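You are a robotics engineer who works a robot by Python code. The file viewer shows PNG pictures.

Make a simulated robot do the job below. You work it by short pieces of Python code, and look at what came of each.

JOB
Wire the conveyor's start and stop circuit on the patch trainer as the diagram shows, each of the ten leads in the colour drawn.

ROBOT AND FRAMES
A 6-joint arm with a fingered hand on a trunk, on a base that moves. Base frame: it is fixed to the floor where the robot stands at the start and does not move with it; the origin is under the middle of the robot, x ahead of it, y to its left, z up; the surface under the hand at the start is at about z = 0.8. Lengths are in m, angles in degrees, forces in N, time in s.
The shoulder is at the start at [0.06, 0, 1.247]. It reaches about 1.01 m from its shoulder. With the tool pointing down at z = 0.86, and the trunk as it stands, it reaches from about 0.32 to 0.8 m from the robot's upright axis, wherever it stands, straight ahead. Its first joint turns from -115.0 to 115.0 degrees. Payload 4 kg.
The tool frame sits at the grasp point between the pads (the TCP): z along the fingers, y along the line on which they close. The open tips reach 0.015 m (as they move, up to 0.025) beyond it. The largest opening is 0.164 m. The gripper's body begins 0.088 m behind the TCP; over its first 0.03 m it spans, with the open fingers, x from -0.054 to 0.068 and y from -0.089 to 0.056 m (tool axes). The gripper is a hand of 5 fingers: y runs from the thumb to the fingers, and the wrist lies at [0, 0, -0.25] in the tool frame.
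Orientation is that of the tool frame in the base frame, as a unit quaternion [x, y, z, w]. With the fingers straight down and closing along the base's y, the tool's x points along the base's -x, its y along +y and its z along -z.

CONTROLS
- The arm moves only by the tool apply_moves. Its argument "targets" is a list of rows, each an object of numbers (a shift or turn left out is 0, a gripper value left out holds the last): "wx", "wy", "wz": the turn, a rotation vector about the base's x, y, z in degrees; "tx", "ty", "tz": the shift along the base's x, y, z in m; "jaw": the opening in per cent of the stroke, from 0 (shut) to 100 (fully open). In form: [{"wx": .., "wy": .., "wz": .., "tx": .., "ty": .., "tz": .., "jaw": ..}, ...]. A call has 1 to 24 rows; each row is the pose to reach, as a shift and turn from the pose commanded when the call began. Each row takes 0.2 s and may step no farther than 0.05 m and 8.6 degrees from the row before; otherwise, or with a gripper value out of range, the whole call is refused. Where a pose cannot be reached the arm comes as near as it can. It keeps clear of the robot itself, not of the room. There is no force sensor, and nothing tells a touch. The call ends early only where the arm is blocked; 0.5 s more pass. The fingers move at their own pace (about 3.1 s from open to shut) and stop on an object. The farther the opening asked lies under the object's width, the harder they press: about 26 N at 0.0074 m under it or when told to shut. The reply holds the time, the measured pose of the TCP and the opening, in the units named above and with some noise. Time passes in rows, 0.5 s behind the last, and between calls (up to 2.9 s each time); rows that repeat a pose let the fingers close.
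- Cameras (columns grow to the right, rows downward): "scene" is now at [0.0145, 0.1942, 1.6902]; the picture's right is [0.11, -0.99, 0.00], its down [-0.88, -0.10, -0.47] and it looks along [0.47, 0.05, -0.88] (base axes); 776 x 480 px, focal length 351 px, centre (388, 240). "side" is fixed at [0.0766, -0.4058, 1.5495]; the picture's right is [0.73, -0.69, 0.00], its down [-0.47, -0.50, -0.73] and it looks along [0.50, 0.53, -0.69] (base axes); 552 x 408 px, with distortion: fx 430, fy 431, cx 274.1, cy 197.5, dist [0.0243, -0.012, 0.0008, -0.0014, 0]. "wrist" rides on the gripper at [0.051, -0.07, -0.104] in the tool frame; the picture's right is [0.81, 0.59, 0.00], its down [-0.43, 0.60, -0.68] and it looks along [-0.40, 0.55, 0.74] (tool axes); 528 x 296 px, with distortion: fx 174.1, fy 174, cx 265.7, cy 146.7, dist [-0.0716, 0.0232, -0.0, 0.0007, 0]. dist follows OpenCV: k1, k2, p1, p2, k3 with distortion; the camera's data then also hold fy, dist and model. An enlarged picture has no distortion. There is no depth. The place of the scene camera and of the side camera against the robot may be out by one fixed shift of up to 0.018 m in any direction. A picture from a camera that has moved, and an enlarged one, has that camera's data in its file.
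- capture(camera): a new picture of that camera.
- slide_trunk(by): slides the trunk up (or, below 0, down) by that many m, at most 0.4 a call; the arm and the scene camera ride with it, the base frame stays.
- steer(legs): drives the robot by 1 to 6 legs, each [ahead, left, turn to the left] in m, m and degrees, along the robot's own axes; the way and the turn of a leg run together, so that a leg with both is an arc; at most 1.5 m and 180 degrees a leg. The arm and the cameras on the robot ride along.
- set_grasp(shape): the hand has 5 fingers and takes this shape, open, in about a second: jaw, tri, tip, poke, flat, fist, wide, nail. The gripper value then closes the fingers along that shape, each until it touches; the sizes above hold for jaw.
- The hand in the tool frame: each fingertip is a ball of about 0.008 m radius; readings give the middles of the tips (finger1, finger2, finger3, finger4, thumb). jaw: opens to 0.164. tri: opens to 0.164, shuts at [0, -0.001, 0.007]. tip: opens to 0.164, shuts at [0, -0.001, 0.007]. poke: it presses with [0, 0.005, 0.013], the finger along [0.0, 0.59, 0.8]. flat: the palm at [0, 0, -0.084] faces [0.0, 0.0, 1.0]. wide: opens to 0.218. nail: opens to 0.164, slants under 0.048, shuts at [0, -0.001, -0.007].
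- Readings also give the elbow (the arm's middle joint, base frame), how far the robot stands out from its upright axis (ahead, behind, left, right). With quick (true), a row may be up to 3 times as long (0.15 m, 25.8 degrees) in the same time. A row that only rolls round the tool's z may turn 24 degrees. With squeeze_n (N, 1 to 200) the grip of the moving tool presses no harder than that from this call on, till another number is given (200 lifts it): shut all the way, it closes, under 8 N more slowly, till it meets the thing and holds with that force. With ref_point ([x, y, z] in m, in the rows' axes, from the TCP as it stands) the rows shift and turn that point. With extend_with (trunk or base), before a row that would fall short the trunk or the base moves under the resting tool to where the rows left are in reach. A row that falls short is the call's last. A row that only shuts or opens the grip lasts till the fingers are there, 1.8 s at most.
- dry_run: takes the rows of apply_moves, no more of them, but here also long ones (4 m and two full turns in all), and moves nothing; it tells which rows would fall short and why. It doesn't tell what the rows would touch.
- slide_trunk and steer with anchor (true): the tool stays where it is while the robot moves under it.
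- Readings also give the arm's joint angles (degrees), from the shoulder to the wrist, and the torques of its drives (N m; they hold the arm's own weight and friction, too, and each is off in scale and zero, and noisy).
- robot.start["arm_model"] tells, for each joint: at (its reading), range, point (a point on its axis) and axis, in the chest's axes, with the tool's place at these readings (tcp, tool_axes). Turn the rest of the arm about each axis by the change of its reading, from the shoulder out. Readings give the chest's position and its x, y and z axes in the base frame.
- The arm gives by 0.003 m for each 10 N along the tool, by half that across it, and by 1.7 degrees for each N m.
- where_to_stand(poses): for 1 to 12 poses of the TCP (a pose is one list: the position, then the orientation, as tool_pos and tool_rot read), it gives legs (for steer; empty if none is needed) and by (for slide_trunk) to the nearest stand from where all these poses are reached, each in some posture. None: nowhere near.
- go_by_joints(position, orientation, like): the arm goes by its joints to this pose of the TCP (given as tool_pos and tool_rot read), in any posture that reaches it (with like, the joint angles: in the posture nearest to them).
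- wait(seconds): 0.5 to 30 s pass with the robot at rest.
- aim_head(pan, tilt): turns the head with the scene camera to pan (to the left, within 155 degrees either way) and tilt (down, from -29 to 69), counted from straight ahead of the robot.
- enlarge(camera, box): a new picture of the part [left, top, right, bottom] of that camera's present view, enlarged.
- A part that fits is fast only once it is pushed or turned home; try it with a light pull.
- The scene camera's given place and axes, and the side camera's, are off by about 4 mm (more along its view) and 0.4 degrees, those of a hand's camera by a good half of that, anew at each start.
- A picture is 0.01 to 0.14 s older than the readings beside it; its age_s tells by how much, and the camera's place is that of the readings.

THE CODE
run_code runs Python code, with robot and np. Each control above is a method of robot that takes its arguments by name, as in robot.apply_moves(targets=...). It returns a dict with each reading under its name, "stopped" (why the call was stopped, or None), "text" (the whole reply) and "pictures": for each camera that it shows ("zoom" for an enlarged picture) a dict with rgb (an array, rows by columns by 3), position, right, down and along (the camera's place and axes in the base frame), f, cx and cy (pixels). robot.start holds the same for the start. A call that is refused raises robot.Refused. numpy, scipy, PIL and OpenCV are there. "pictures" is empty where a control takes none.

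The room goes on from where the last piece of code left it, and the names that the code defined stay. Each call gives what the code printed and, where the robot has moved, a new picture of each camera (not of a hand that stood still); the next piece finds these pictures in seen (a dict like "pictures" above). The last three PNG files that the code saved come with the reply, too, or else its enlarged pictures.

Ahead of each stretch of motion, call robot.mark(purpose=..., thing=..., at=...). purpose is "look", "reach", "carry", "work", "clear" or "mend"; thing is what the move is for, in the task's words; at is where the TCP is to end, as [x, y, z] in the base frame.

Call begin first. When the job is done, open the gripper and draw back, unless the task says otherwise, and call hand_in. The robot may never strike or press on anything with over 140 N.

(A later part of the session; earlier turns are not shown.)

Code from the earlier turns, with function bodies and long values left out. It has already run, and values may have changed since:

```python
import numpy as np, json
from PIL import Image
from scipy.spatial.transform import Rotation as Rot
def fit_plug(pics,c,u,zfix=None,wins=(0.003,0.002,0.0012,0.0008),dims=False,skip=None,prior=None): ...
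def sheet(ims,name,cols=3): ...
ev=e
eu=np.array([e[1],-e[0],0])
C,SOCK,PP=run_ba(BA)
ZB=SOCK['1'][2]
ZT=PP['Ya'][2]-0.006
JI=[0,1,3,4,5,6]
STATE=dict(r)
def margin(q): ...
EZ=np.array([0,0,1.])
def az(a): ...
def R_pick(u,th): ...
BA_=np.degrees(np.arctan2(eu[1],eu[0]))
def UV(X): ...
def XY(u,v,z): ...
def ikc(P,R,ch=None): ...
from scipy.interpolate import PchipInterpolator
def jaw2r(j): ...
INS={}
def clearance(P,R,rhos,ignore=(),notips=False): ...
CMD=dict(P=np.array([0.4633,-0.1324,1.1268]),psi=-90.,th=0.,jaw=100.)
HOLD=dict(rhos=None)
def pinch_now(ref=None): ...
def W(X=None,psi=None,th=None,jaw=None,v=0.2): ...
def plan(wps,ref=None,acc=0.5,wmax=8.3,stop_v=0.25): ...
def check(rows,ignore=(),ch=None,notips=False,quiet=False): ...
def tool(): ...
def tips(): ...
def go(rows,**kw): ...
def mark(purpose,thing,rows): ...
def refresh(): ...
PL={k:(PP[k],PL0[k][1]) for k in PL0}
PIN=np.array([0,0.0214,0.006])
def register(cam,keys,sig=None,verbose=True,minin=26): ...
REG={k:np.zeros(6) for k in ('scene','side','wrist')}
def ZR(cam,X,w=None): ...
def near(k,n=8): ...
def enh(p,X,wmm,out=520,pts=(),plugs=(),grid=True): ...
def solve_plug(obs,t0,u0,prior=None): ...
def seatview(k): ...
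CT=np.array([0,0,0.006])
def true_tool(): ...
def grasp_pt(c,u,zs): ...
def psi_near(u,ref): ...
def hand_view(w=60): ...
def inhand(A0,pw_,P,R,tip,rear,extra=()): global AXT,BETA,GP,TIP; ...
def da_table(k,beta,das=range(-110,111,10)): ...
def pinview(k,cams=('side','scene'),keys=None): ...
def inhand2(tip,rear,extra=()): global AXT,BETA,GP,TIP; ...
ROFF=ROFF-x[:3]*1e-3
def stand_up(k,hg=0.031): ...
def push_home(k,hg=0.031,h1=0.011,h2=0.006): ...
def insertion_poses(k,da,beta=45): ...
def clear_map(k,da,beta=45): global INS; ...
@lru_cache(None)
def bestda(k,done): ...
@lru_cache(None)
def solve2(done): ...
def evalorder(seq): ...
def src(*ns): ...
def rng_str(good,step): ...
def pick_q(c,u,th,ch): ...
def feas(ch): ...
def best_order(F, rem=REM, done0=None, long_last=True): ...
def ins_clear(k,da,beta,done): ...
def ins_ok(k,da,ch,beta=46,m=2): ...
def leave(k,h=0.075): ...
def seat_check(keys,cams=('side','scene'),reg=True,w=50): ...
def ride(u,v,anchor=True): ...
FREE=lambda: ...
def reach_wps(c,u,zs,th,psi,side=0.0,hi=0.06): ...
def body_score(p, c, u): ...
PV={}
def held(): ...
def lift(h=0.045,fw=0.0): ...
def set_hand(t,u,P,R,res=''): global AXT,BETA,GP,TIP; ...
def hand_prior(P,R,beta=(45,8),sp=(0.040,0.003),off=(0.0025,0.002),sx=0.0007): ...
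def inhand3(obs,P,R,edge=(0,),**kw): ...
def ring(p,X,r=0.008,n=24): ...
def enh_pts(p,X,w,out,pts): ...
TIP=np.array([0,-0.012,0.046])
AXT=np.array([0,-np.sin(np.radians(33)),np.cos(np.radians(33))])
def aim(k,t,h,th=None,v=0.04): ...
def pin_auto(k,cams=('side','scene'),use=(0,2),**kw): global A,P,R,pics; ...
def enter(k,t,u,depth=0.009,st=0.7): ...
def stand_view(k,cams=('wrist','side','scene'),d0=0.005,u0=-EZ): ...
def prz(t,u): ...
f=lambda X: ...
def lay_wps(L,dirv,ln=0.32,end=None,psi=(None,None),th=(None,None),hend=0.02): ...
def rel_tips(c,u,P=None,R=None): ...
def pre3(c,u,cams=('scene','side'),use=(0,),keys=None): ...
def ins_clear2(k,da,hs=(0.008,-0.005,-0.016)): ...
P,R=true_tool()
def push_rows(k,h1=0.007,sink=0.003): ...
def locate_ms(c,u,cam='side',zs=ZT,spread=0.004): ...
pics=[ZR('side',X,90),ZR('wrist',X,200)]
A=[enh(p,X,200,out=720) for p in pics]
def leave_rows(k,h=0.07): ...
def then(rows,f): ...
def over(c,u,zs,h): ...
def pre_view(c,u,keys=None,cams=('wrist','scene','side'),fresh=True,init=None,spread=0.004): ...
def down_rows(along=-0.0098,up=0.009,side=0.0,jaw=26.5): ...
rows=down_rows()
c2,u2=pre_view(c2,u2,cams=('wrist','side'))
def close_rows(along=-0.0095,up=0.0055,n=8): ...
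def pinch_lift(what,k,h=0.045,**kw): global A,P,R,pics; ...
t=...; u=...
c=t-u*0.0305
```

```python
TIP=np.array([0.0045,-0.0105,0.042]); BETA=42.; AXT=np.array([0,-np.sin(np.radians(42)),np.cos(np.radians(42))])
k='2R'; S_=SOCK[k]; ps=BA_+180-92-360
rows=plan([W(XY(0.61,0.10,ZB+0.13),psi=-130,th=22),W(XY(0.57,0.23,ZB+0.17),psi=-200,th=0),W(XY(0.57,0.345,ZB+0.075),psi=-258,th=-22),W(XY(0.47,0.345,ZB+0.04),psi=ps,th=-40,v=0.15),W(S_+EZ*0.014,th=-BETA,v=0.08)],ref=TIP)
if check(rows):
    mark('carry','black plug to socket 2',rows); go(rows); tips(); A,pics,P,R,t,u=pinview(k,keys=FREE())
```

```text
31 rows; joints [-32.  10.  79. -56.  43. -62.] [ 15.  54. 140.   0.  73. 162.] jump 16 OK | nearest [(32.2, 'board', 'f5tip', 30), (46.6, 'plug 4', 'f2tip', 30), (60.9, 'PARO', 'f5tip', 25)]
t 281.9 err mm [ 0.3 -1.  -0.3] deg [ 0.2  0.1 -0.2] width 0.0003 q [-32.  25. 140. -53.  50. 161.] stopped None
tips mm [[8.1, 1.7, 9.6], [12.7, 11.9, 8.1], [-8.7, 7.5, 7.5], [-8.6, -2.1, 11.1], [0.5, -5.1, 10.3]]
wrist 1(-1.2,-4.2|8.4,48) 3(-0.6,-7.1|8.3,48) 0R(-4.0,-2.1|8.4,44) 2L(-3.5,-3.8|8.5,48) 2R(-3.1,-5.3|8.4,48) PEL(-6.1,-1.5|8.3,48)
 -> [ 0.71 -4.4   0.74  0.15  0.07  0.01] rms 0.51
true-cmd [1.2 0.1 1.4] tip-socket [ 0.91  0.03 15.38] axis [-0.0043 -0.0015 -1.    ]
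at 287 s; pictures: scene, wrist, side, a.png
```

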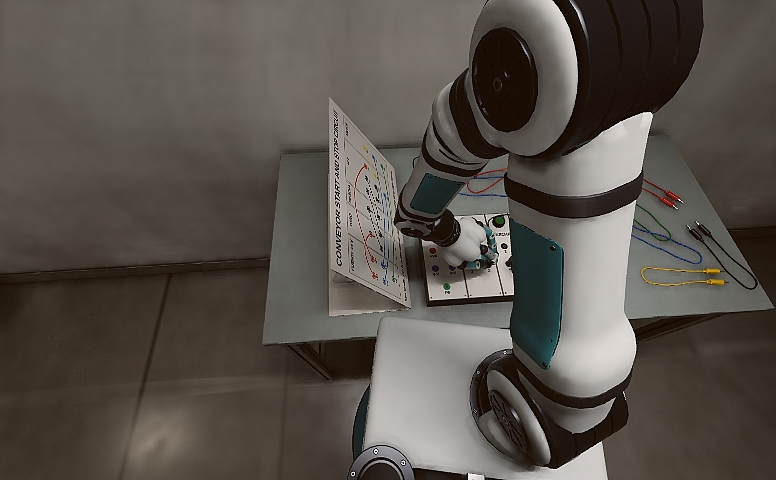

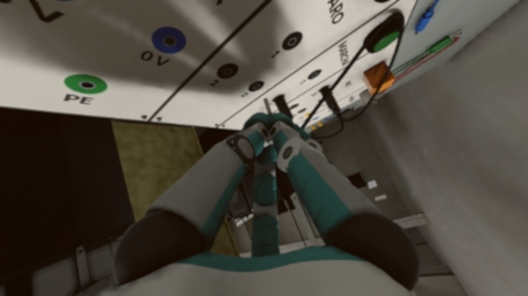

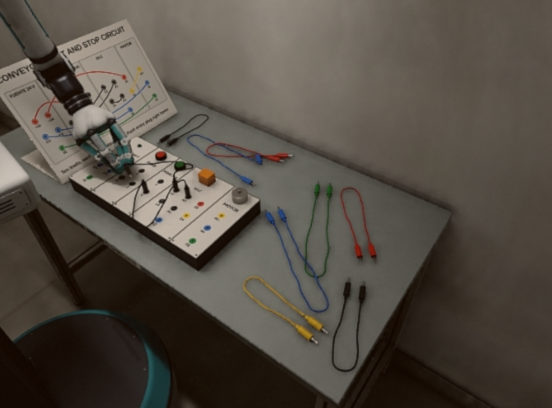

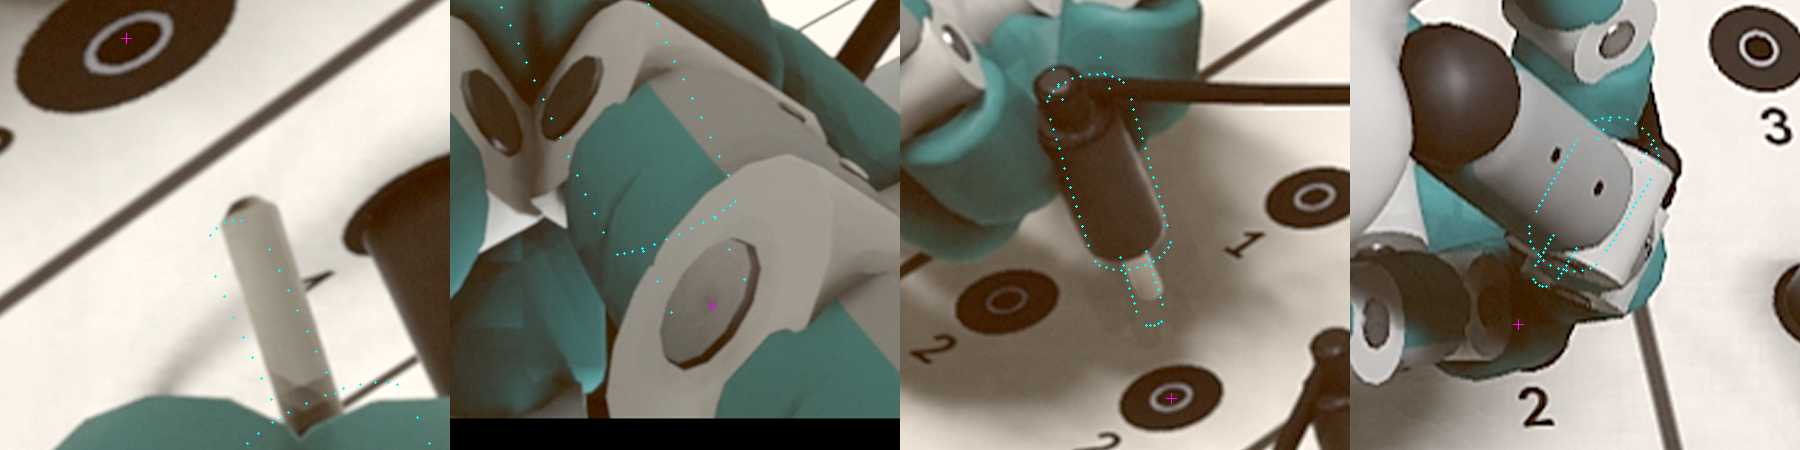

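```python
def hand_prior(P,R,beta=(45,8),sp=(0.040,0.004),off=None,sx=0.001,ax=(0,0.15)):
    T=np.array(STATE['fingertips']); mid=(T[1]+T[2])/2
    def prior(t,u):
        tt=R.T@(t-P); uu=R.T@u; s=(tt-mid)@uu; d=[np.linalg.norm(np.cross(tt-x,uu)) for x in T[1:3]]
        return 0.2*np.array([(d[0]-d[1])/(2*sx),((d[0]+d[1])/2-0.0124)/0.001,(uu[0]-ax[0])/ax[1],(s-sp[0])/sp[1],(np.degrees(np.arctan2(-uu[1],uu[2]))-beta[0])/beta[1]])
    return prior
def pin_clicks(k,obs,use=(0,2),edge=True):
    global A
    pr=hand_prior(P,R,beta=(BETA,10))
    t,u,res=solve_plug([(pics[i],A[i][1](xy),s) for i,xy,s in obs],P+R@TIP,R@AXT,pr); set_hand(t,u,P,R,res); print('tip-socket',np.round((t-SOCK[k])*1e3,2),np.round(u,3))
    c=t-u*0.0305
    if edge:
        c,u,info=fit_plug([pics[i] for i in use],c,u,wins=(0.001,0.0007),prior=lambda c,u:pr(c+u*0.0305,u)); t=c+u*0.0305
        set_hand(t,u,P,R,(info['n'],info['med'])); print('tip-socket',np.round((t-SOCK[k])*1e3,2),'axis',np.round(u,3))
    A=[enh(p,t-u*s,w,out=450,plugs=[(c,u)],pts=[SOCK[k]]) for p,s,w in zip(pics,(0.004,0.045,0.02,0.015),(30,40,70,60))]
    sheet([a[0] for a in A],'a.png',4); return t,u
t,u=pin_clicks(k,[(0,(245,196),0.0),(2,(254,300),0.0),(2,(154,82),0.053)])
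```

```text
tip [  7.6 -12.6  39. ] axis [ 0.163 -0.733  0.661] beta 48.0 pinch from tip 37.9 off axis 8.3 thumb behind tip 25.7 [-0.12  0.01  0.1  -0.04 -0.02 -0.03 -0.12  0.26  0.22 -0.1   0.12]
tip-socket [ 3.48  3.99 16.14] [ 0.142  0.123 -0.982]
tip [  7.7 -12.8  38.1] axis [ 0.15  -0.737  0.659] beta 48.2 pinch from tip 37.5 off axis 7.6 thumb behind tip 25.1 ([27, 56], 0.101)
tip-socket [ 3.45  4.76 16.67] axis [ 0.129  0.125 -0.984]
at 287 s; pictures: a.png
```

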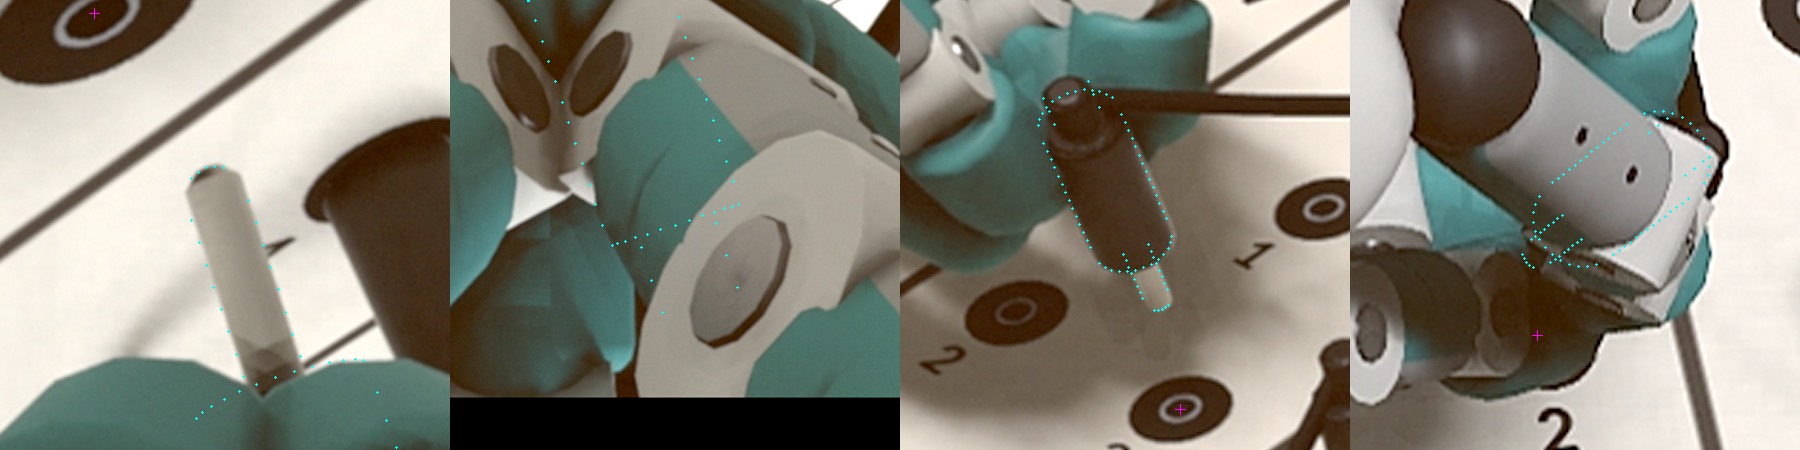

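```python
CMD['ro']=0.0
def Rof(psi,th,ro=0.0):
    R=R_pick(az(psi),th)
    return R if ro==0 else Rot.from_rotvec(az(psi)*np.radians(ro)).as_matrix()@R
def Rw(w): return Rof(w['psi'],w['th'],w.get('ro',0.0))
def W(X=None,psi=None,th=None,jaw=None,v=0.2,ro=None): return dict(X=X,psi=psi,th=th,jaw=jaw,v=v,ro=ro)
def pinch_now(ref=None): return CMD['P']+Rw(CMD)@(PIN if ref is None else ref)
def rel_rows(rows):
    R0_=Rw(CMD); T=[]
    for w in rows:
        d=w['P']-CMD['P']; rv=Rot.from_matrix(Rw(w)@R0_.T).as_rotvec(degrees=True)
        T.append(dict(tx=float(d[0]),ty=float(d[1]),tz=float(d[2]),wx=float(rv[0]),wy=float(rv[1]),wz=float(rv[2]),jaw=float(w['jaw'])))
    return T
def report():
    P,R=tool(); e=Rot.from_matrix(R@Rw(CMD).T).as_rotvec(degrees=True)
    print('t',STATE['clock'],'err mm',np.round((P-ROFF-CMD['P'])*1e3,1),'deg',np.round(e,1),'width',STATE['gripper_width'],'q',np.round(np.array(STATE['joint angles'])[JI]),'stopped',STATE['stopped'])
from scipy.interpolate import CubicHermiteSpline
def plan(wps,ref=None,acc=0.5,wmax=8.2):
    ref=PIN if ref is None else ref
    K=[[*pinch_now(ref),CMD['psi'],CMD['th'],CMD['jaw'],CMD['ro']]]; V=[]
    for w in wps:
        k=list(K[-1])
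        if w['X'] is not None: k[:3]=list(w['X'])
        for i,n in ((3,'psi'),(4,'th'),(5,'jaw'),(6,'ro')):
            if w.get(n) is not None: k[i]=w[n]
        K.append(k); V.append(w['v'])
    K=np.array(K,float); dK=np.diff(K,axis=0)
    T=np.maximum.reduce([np.linalg.norm(dK[:,:3],axis=1)/np.array(V),np.linalg.norm(dK[:,[3,4,6]],axis=1)/(wmax*5),np.abs(dK[:,5])/32,np.full(len(V),0.02)])
    t=np.concatenate([[0],np.cumsum(T)])
    if len(t)>2:
        M=np.stack([eu,ev,EZ]); KK=K.copy(); KK[:,:3]=K[:,:3]@M.T
        dv=PchipInterpolator(t,KK).derivative()(t); dv[0]=(KK[1]-KK[0])/T[0]; dv[-1]=(KK[-1]-KK[-2])/T[-1]
        f=CubicHermiteSpline(t,KK,dv); s=np.linspace(0,t[-1],600); Dn=f(s); Dn[:,:3]=Dn[:,:3]@M
    else:
        s=np.linspace(0,t[-1],200); Dn=K[0]+np.outer(s/t[-1],K[1]-K[0])
    Rs=np.array([Rof(d[3],d[4],d[6]) for d in Dn]); Ps=Dn[:,:3]-Rs@ref; dD=np.diff(Dn,axis=0); seg=np.clip(np.searchsorted(t,(s[1:]+s[:-1])/2)-1,0,len(V)-1)
    ang=np.degrees((Rot.from_matrix(Rs[1:])*Rot.from_matrix(Rs[:-1]).inv()).magnitude())
    dt=np.maximum.reduce([np.linalg.norm(dD[:,:3],axis=1)/np.array(V)[seg],np.linalg.norm(np.diff(Ps,axis=0),axis=1)/0.24,ang/(wmax*5),np.abs(dD[:,5])/32,np.full(len(dD),1e-6)])
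    ds=np.linalg.norm(dD[:,:3],axis=1)+1e-9; vv=ds/dt; vv[0]=min(vv[0],0.04); vv[-1]=min(vv[-1],0.02)
    for i in range(1,len(vv)): vv[i]=min(vv[i],np.sqrt(vv[i-1]**2+2*acc*ds[i]))
    for i in range(len(vv)-2,-1,-1): vv[i]=min(vv[i],np.sqrt(vv[i+1]**2+2*acc*ds[i]))
    dt=np.where(ds>1e-7,np.maximum(dt,ds/vv),dt)
    tt=np.concatenate([[0],np.cumsum(dt)]); n=max(1,int(np.ceil(tt[-1]/0.2-1e-6))); ts=np.arange(1,n+1)*tt[-1]/n
    out=[]
    for x in ts:
        d=np.array([np.interp(x,tt,Dn[:,i]) for i in range(7)]); out.append(dict(P=d[:3]-Rof(d[3],d[4],d[6])@ref,psi=d[3],th=d[4],jaw=float(np.clip(d[5],0,100)),ro=d[6]))
    return out
def check(rows,ignore=(),ch=None,notips=False,quiet=False):
    qs=[];worst={}
    for i,w in enumerate(rows):
        R=Rw(w); q=ikc(w['P'],R,ch)
        if q is None: print('row',i,'out of reach'); return False
        qs.append(q); rh=HOLD['rhos'] if (HOLD['rhos'] is not None and w['jaw']<8) else [jaw2r(w['jaw'])]*5
        for d,k,n in clearance(w['P'],R,rh,ignore,notips)[:4]:
            if k not in worst or d<worst[k][0]: worst[k]=(float(d),k,n,i)
    qs=np.array(qs); jump=np.abs(np.diff(np.vstack([STATE['joint angles'],qs]),axis=0)).max()
    ok=all(margin(q)>0.5 for q in qs) and jump<45
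    if not quiet or not ok: print(len(rows),'rows; joints',np.round(qs.min(0)[JI]),np.round(qs.max(0)[JI]),'jump',round(jump),'OK' if ok else 'BAD','| nearest',sorted(worst.values())[:3])
    return ok
def upright(): return dict(th=-BETA,ro=float(np.degrees(np.arcsin(AXT[0]))))
def aim(k,t,h,v=0.04,**kw):
    off=t-pinch_now(TIP); return plan([W(SOCK[k]+EZ*h-off,v=v,**kw)],ref=TIP)
def pin_auto(k,cams=('side','scene'),use=(0,2),**kw):
    global A,pics,P,R
    A,pics,P,R,t,u=pinview(k,cams=cams,keys=FREE()); T=np.array(STATE['fingertips']); mid=(T[1]+T[2])/2
    pr=hand_prior(P,R,beta=(BETA,4),sp=((TIP-mid)@AXT,0.002),ax=(AXT[0],0.05),sx=0.003)
    c,u,info=fit_plug([pics[i] for i in use],t-u*0.0305,u,wins=(0.002,0.0012,0.0008),prior=lambda c,u:pr(c+u*0.0305,u)); t=c+u*0.0305
    set_hand(t,u,P,R,(info['n'],info['med'])); print('tip-socket',np.round((t-SOCK[k])*1e3,2),'axis',np.round(u,3))
    A=[enh(p,t-u*s,w,out=450,plugs=[(c,u)],pts=[SOCK[k]]) for p,s,w in zip(pics,(0.004,0.045,0.02,0.015),(30,40,70,60))]
    sheet([a[0] for a in A],'a.png',4); return t,u
o=upright(); print(o,Rof(CMD['psi'],o['th'],o['ro'])@AXT)
rows=aim(k,t,0.004,**o); ok=check(rows)
if ok: go(rows); tips(); t,u=pin_auto(k)
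```

```text
{'th': np.float64(-48.17711781515678), 'ro': 8.626677330955495} [ 0. -0. -1.]
2 rows; joints [-33.  30. 133. -51.  53. 155.] [-33.  34. 136. -50.  56. 158.] jump 6 OK | nearest [(17.7, 'board', 'f5', 1), (42.7, 'plug 4', 'f2tip', 1), (45.7, 'card', 'wrist', 1)]
t 290.2 err mm [ 0.7 -0.8 -0.8] deg [-0.2  0.3 -0.4] width 0.0003 q [-33.  33. 133. -49.  57. 154.] stopped None
tips mm [[8.1, 1.7, 9.6], [12.7, 11.9, 8.1], [-8.7, 7.5, 7.5], [-8.6, -2.1, 11.1], [0.5, -5.1, 10.3]]
wrist 1(-0.9,-4.8|8.4,48) 3(-0.0,-8.0|8.3,36) 0R(-3.3,-2.3|8.4,47) 2L(-3.0,-4.2|8.4,47) 2R(-2.7,-6.0|8.3,47)
 -> [ 0.96 -2.35 -0.04 -0.02  0.07  0.05] rms 0.38
true-cmd [ 0.4 -0.5  0.9] tip-socket [-0.79 -0.68  3.6 ] axis [-0.0044 -0.0029 -1.    ]
tip [  7.8 -13.2  37.9] axis [ 0.151 -0.748  0.646] beta 49.2 pinch from tip 37.4 off axis 7.8 thumb behind tip 25.0 ([26, 57], 0.096)
tip-socket [-0.77 -0.27  3.49] axis [-0.005  0.014 -1.   ]
at 296 s; pictures: scene, wrist, side, a.png
```

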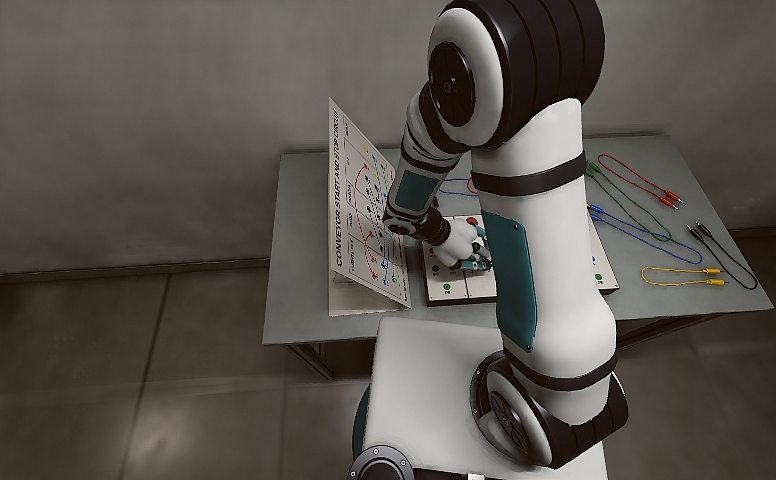

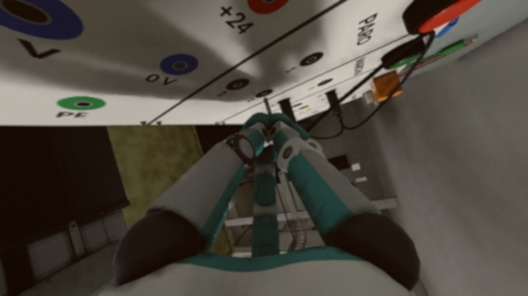

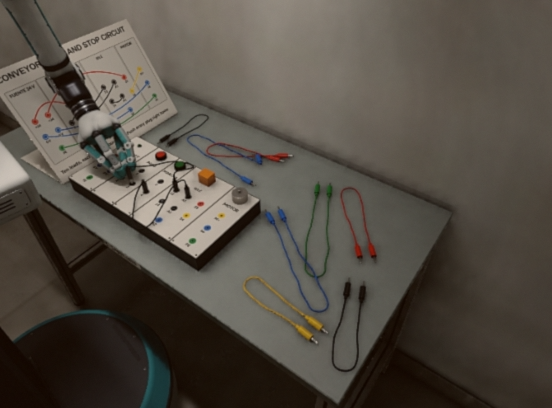

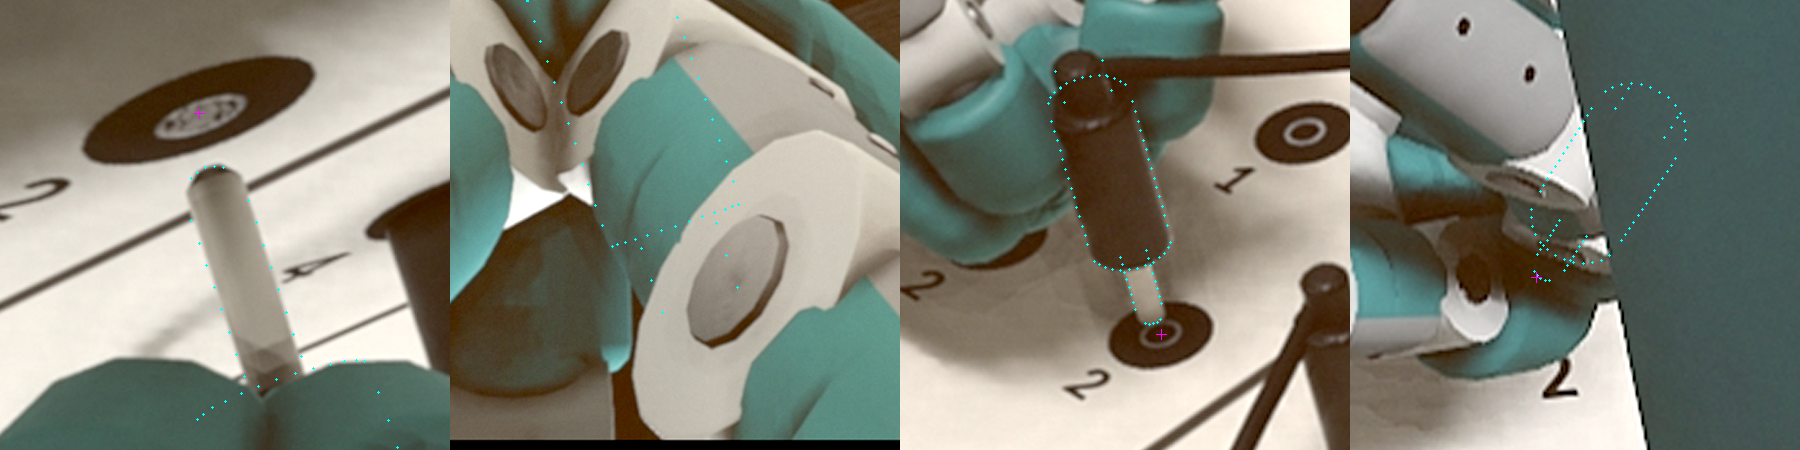

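```python
def enter(k,t,u,depth=0.007,st=0.7):
    off=t-pinch_now(TIP); sh=np.array([u[0],u[1],0])*0.04*st
    return plan([W(SOCK[k]+EZ*0.001-off,v=0.015),W(SOCK[k]-EZ*0.003-off,v=0.015),W(SOCK[k]-EZ*depth-off+sh,v=0.015)],ref=TIP)
def stand_view(k,cams=('wrist','side','scene'),d0=0.005,u0=-EZ,use=(1,),su=1.0):
    global pics,A
    refresh()
    for cam in cams: register(cam,[q for q in near(k,12) if q not in INS and q!=k] if cam!='scene' else FREE(),verbose=False)
    S_=SOCK[k]; c=S_+EZ*(0.0305-d0); pics=[ZR(cam,c,110 if cam=='wrist' else None) for cam in cams]
    def pr(c,u):
        x=c+u*((S_[2]-0.003-c[2])/u[2]); return (x-S_)[:2]*1e3*0.5
    best=None
    for dd in (-0.002,0.002):
        c2,u2,info=fit_plug([pics[i] for i in use],c+EZ*dd,u0,wins=(0.002,0.0012,0.0008),prior=lambda c,u:np.concatenate([pr(c,u),(u-u0)[:2]*su]))
        if best is None or info['med']<best[2]['med']: best=(c2,u2,info)
    c,u,info=best; t=c+u*0.0305; print('depth',round((S_[2]-t[2])*1e3,1),'axis',np.round(u,3),info['n'],info['med'])
    A=[enh(p,S_+EZ*0.02,70,out=480,plugs=[(c,u)],pts=[S_]) for p in pics]; sheet([a[0] for a in A],'a.png'); return c,u
rows=enter(k,t,u); mark('work','black plug into socket 2',rows); go(rows); tips(); c,u=stand_view(k,cams=('wrist','side'))
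```

```text
t 297.4 err mm [ 1.3 -0.2  0.6] deg [-0.2  0.1 -0.3] width 0.0003 q [-33.  35. 132. -50.  56. 155.] stopped None
tips mm [[8.1, 1.7, 9.6], [12.7, 11.9, 8.1], [-8.7, 7.5, 7.5], [-8.6, -2.1, 11.1], [0.5, -5.1, 10.3]]
depth 2.0 axis [ 0.043  0.131 -0.99 ] [57] 0.135
at 299 s; pictures: scene, wrist, side, a.png
```

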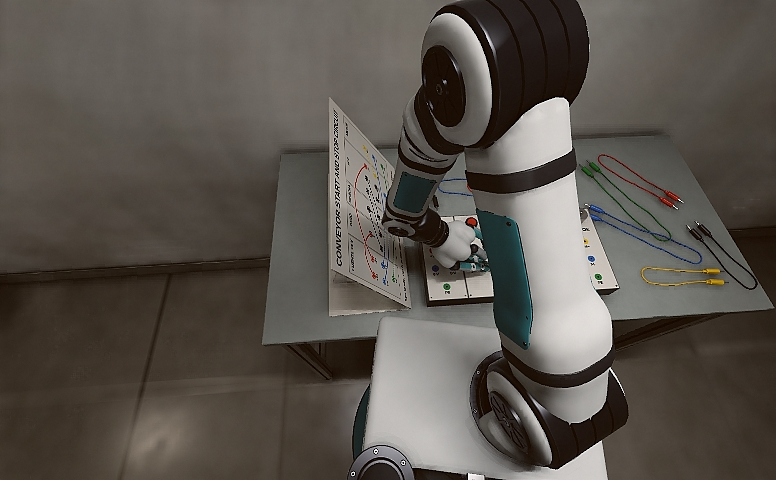

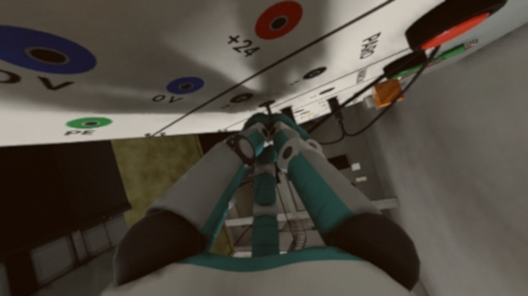

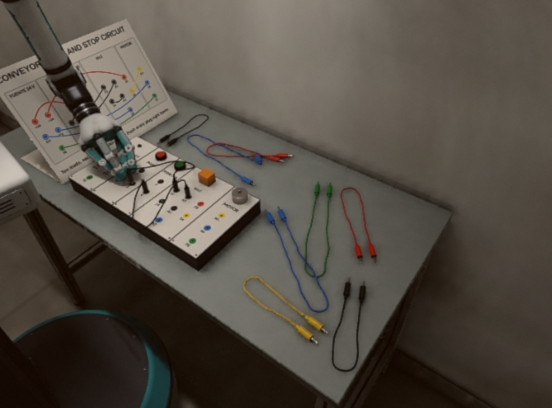

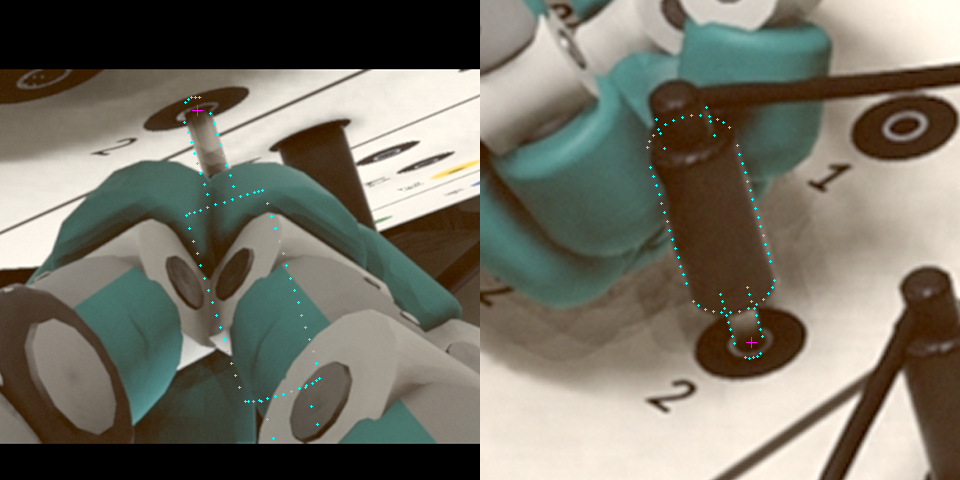

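```python
def held_depth(k,use=(1,)):
    P,R=true_tool(); T=np.array(STATE['fingertips']); mid=(T[1]+T[2])/2; S_=SOCK[k]
    t0=P+R@TIP; u0=R@AXT; g0=t0-u0*((TIP-mid)@AXT)
    def pr(c,u):
        x=c+u*((S_[2]-0.003-c[2])/u[2]); g=c+u*((g0-c)@u); return np.concatenate([(x-S_)[:2]*1e3*0.4,(g-g0)*1e3*0.25])
    c,u,info=fit_plug([pics[i] for i in use],t0-u0*0.0305,u0,wins=(0.002,0.0012,0.0008),prior=pr); t=c+u*0.0305
    print('depth by hand',round((S_[2]-t0[2])*1e3,1),'fit',round((S_[2]-t[2])*1e3,1),'axis',np.round(u,3),info['n'],info['med'],'tip xy',np.round((t-S_)[:2]*1e3,1))
    sheet([enh(p,S_+EZ*0.02,70,out=600,plugs=[(c,u)],pts=[S_])[0] for p in pics],'a.png'); return c,u
c,u=held_depth(k)
```

```text
depth by hand 5.5 fit 6.1 axis [-0.018 -0.032 -0.999] [60] 0.182 tip xy [-0.3  0.2]
at 299 s; pictures: a.png
```

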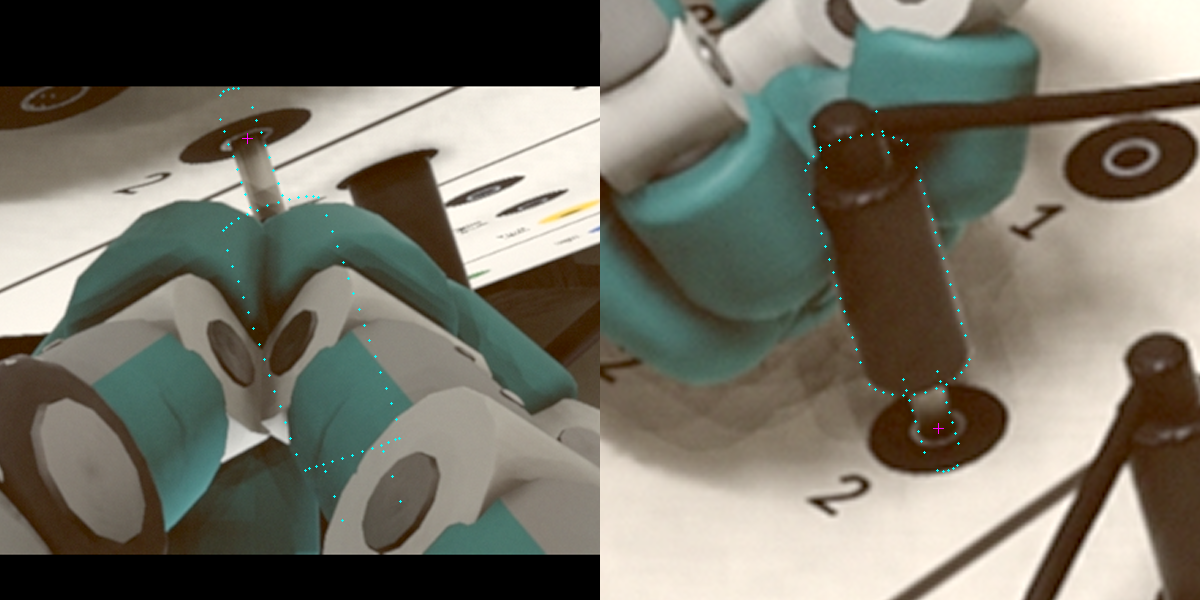

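```python
def release_over(k,h=0.060,jaw=15,psi=None):
    S_=SOCK[k]; T=np.array(STATE['fingertips']); MID=(T[1]+T[2])/2; g0=pinch_now(MID); d=az(CMD['psi']); th0=CMD['th']; ro0=CMD['ro']
    P,R=true_tool(); off=(P-CMD['P'])*[1,1,0]; ps=CMD['psi'] if psi is None else psi
    fin=S_+EZ*h-off+Rof(ps,0)@(MID-CT)
    m1=g0+d*0.0045-EZ*0.0038; m2=g0+d*0.011-EZ*0.003; m3=g0+d*0.013; m3[2]=S_[2]+h-0.012; m4=(m3+fin)/2; m4[2]=fin[2]+0.001
    return plan([W(m1,v=0.015),W(m2,th=th0+5,v=0.02),W(m3,th=th0*0.5,ro=ro0*0.5,v=0.06),W(m4,th=th0*0.2,ro=ro0*0.2,jaw=6,psi=(ps+CMD['psi'])/2,v=0.06),W(fin,th=0,ro=0,jaw=jaw,psi=ps,v=0.05)],ref=MID,wmax=6.5)
rows=release_over(k); print([(round(w['th']),round(w['jaw']),np.round(UV(w['P']-S_)*1e3).astype(int).tolist()) for w in rows])
if check(rows):
    go(rows,squeeze_n=200) if False else go(rows); tips(); HOLD['rhos']=None; c,u=stand_view(k,use=(1,2),su=0.3)
```

```text
[(-48, 0, [-2, 23, 26]), (-48, 0, [-2, 25, 24]), (-47, 0, [-2, 29, 25]), (-42, 0, [-1, 32, 27]), (-36, 0, [-1, 33, 35]), (-30, 0, [-1, 33, 44]), (-23, 0, [-1, 33, 52]), (-17, 2, [-1, 28, 59]), (-11, 5, [-1, 18, 65]), (-5, 10, [-1, 9, 66]), (0, 15, [-1, -1, 66])]
11 rows; joints [-33.   9. 132. -50.  27.  79.] [  3.  37. 144.   0.  56. 157.] jump 17 OK | nearest [(3.4, 'board', 'f5', 1), (29.1, 'plug 4', 'f2tip', 10), (34.5, 'card', 'wrist', 1)]
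t 304.1 err mm [ 0.4  0.3 -0.6] deg [-0.3  0.3 -0.5] width 0.0209 q [  2.   8. 144.  -0.  28.  80.] stopped None
tips mm [[17.2, -5.2, 5.9], [10.5, 15.2, 5.9], [-9.6, 14.9, 5.6], [-16.3, -6.3, 7.3], [-0.2, -19.0, 6.6]]
depth 5.6 axis [ 0.032 -0.007 -0.999] [55, 49] 0.168
at 304 s; pictures: scene, wrist, side, a.png
```

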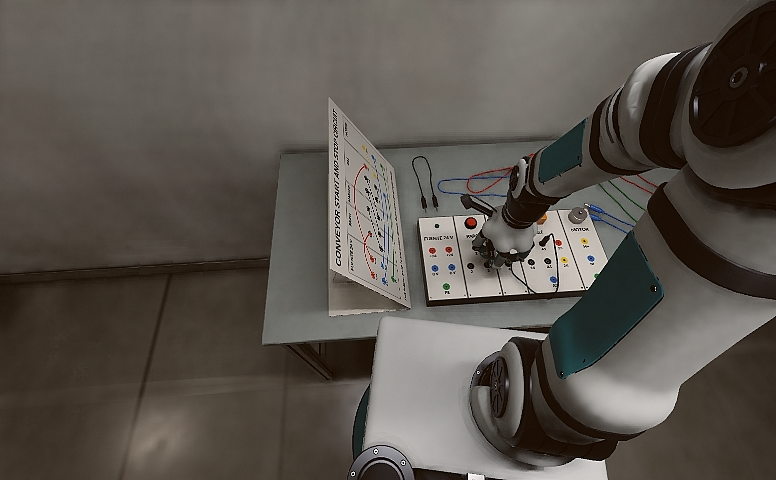

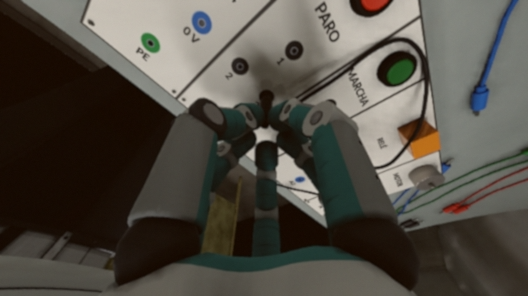

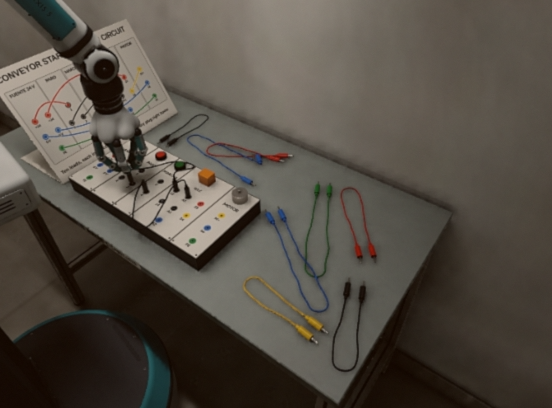

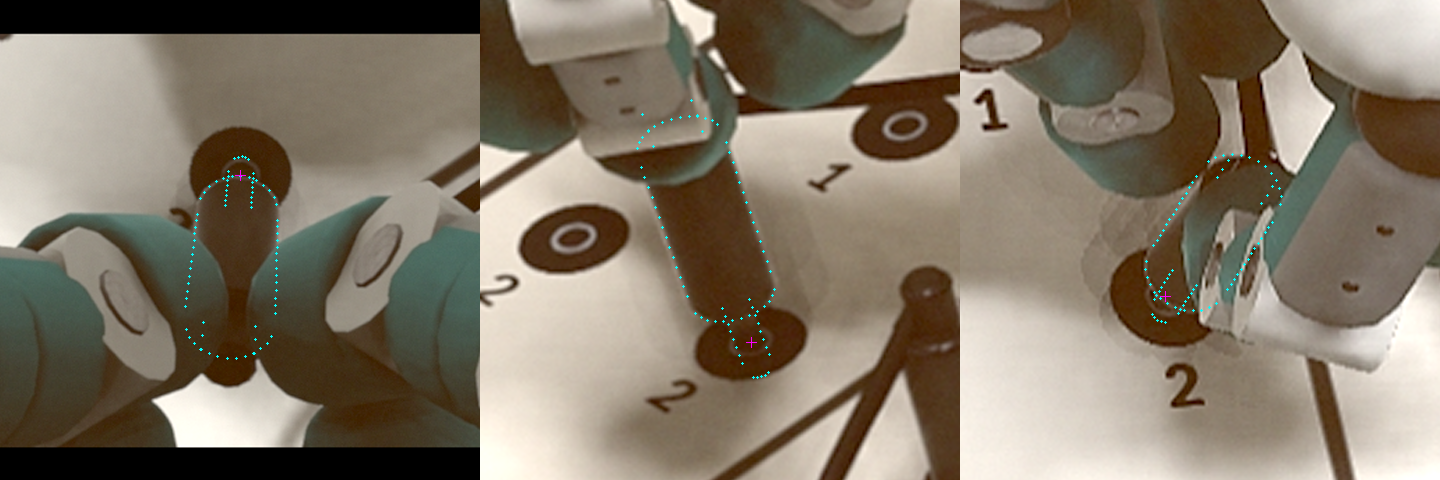

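```python
def home_rows(k,c,u,psi=None,hg=0.031,h1=0.008):
    S_=SOCK[k]; P,R=true_tool(); off=(P-CMD['P'])*[1,1,0]
    at=lambda h:c+u*((S_[2]+h-c[2])/u[2])
    top=at(0.045)*[1,1,0]+EZ*(S_[2]+0.05); low=(at(hg)*0.6+S_*0.4)*[1,1,0]+EZ*(S_[2]+hg)
    r1=plan([W(top-off,psi=psi,v=0.05),W(low-off,v=0.05)],ref=CT)
    def f():
        rows=[dict(CMD,jaw=0.,P=CMD['P']-EZ*dz) for dz in (0.0,0.0007,0.0015,0.0025)]
        return then(rows,lambda:plan([W(S_-off+EZ*(hg-0.006),v=0.012),W(S_-off+EZ*h1,v=0.022)],ref=CT))
    return then(r1,f),len(r1)
rows,n1=home_rows(k,c,u,psi=CMD['psi']+10); HOLD['rhos']=[0.0125]*5; ok=check(rows,ignore=('board',)); HOLD['rhos']=None
if ok: go(rows,squeeze_n=200); tips(); A,hw,hd,hs=seatview(k)
```

```text
14 rows; joints [  2.  10. 143.   0.  17.  69.] [  2.  19. 144.   0.  26.  73.] jump 8 OK | nearest [(10.0, 'plug 4', 'f3', 13), (43.7, 'table', 'f1tip', 13), (54.2, 'PARO', 'f1', 13)]
t 308.0 err mm [ 1.1  1.  10. ] deg [-0.5  0.  -0.4] width 0.0051 q [  2.  17. 143.  -1.  20.  71.] stopped None
tips mm [[8.9, -3.0, 6.0], [6.8, 10.0, 6.8], [-7.0, 11.6, 6.2], [-10.4, -3.6, 6.3], [-0.1, -9.1, 6.1]]
tips over socket [[8.7, 5.2, 19.0], [8.4, -7.9, 18.3], [-5.1, -11.3, 19.0], [-10.5, 3.3, 18.8], [-1.0, 10.1, 18.9]]
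at 308 s; pictures: scene, wrist, side, a.png
```

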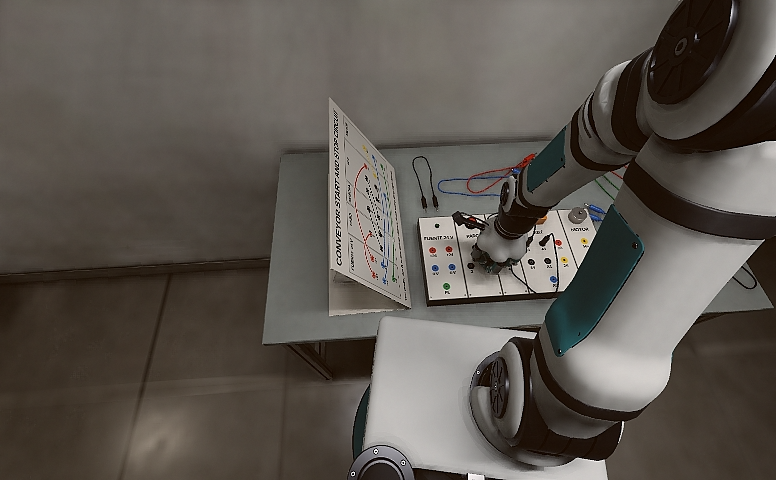

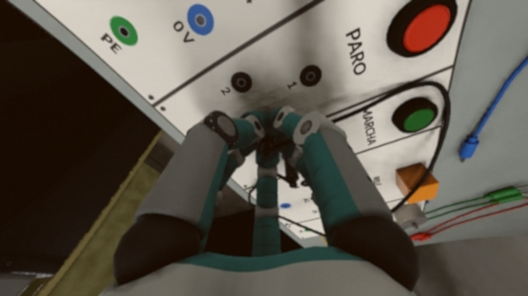

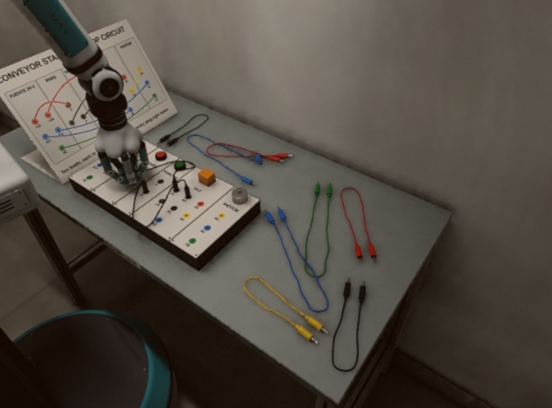

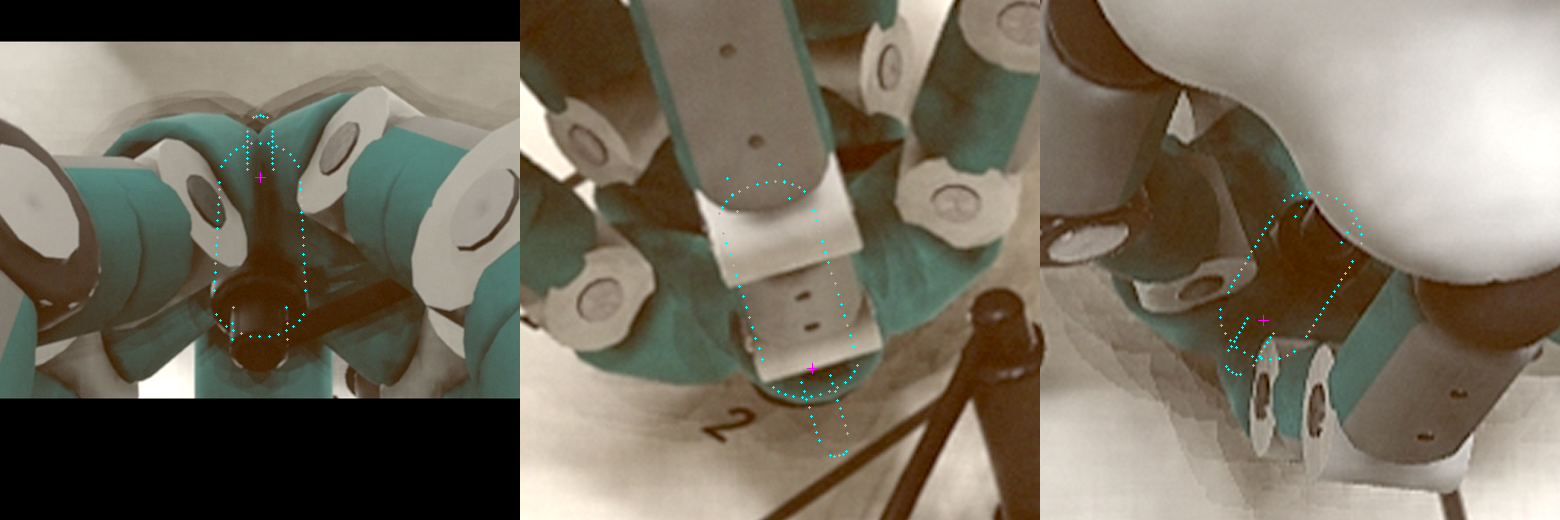

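```python
INS['2R']=1
c,u=PL['K4b']; psi=psi_near(u,-170)
def maxlean(c,u,zs,hs=(0,0.028),m=1.2,lim=46):
    g=grasp_pt(c,u,zs); ok=[]
    for h in hs: ok.append(max([th for th in np.arange(20,lim+.1,0.5) if (q:=ikc(g+EZ*h-R_pick(u,th)@PIN,R_pick(u,th))) is not None and margin(q)>m],default=None))
    return ok
ml=maxlean(c,u,ZT); print(psi,ml)
def rise_wps(h=0.095,dps=0):
    Xp=pinch_now(); return [W(np.array([Xp[0],Xp[1],ZB+0.045]),jaw=22,v=0.1),W(np.array([Xp[0],Xp[1],ZB+h])+eu*0.012,psi=CMD['psi']+dps,jaw=26,v=0.15)]
r1=leave_rows('2R'); Lf=np.cross(EZ,u)
rows=then(r1,lambda:plan(rise_wps(0.085,8)+[W(XY(0.62,0.42,ZB+0.06),psi=psi-10,th=20),W(over(c,u,ZT,0.028)+Lf*0.0015,psi=psi,th=ml[1],v=0.1)]))
if check(rows,ignore=('plug 2R',)):
    mark('clear','black plug in socket 2',rows[:9]); go(rows[:9]); mark('reach','plug of the far-left black lead',rows); go(rows[9:])
    c2,u2=pre_view(c,u)
    im0=Image.open('a.png').copy(); seat_check(['2R']); sheet([im0,Image.open('a.png')],'a.png',1)
```

```text
-166.7412641320791 [np.float64(33.5), np.float64(32.0)]
22 rows; joints [-13.   7.  74.  -0.  18.  -0.] [  2.  59. 144.   6.  79.  69.] jump 8 OK | nearest [(2.9, 'board', 'f1tip', 0), (10.9, 'plug 4', 'f3', 3), (23.3, 'table', 'f2tip', 21)]
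t 311.2 err mm [ 1.1 -1.   0.6] deg [-0.2 -0.   0.1] width 0.0416 q [  2.   6. 141.   0.  33.  57.] stopped None
t 314.3 err mm [ 1.5 -0.3 -1.5] deg [-0.4 -0.3 -0.1] width 0.0416 q [-13.  58.  75.  -0.  78.   0.] stopped None
true-cmd [ 2.4 -1.   1.3] plug moved [-3.6 -1.5 -0. ] 2.3 0.116 [35] 1.47 | tips along/left/up [[-15.7, -14.5, 33.5], [-14.8, 20.1, 33.6]]
at 314 s; pictures: scene, wrist, side, a.png
```

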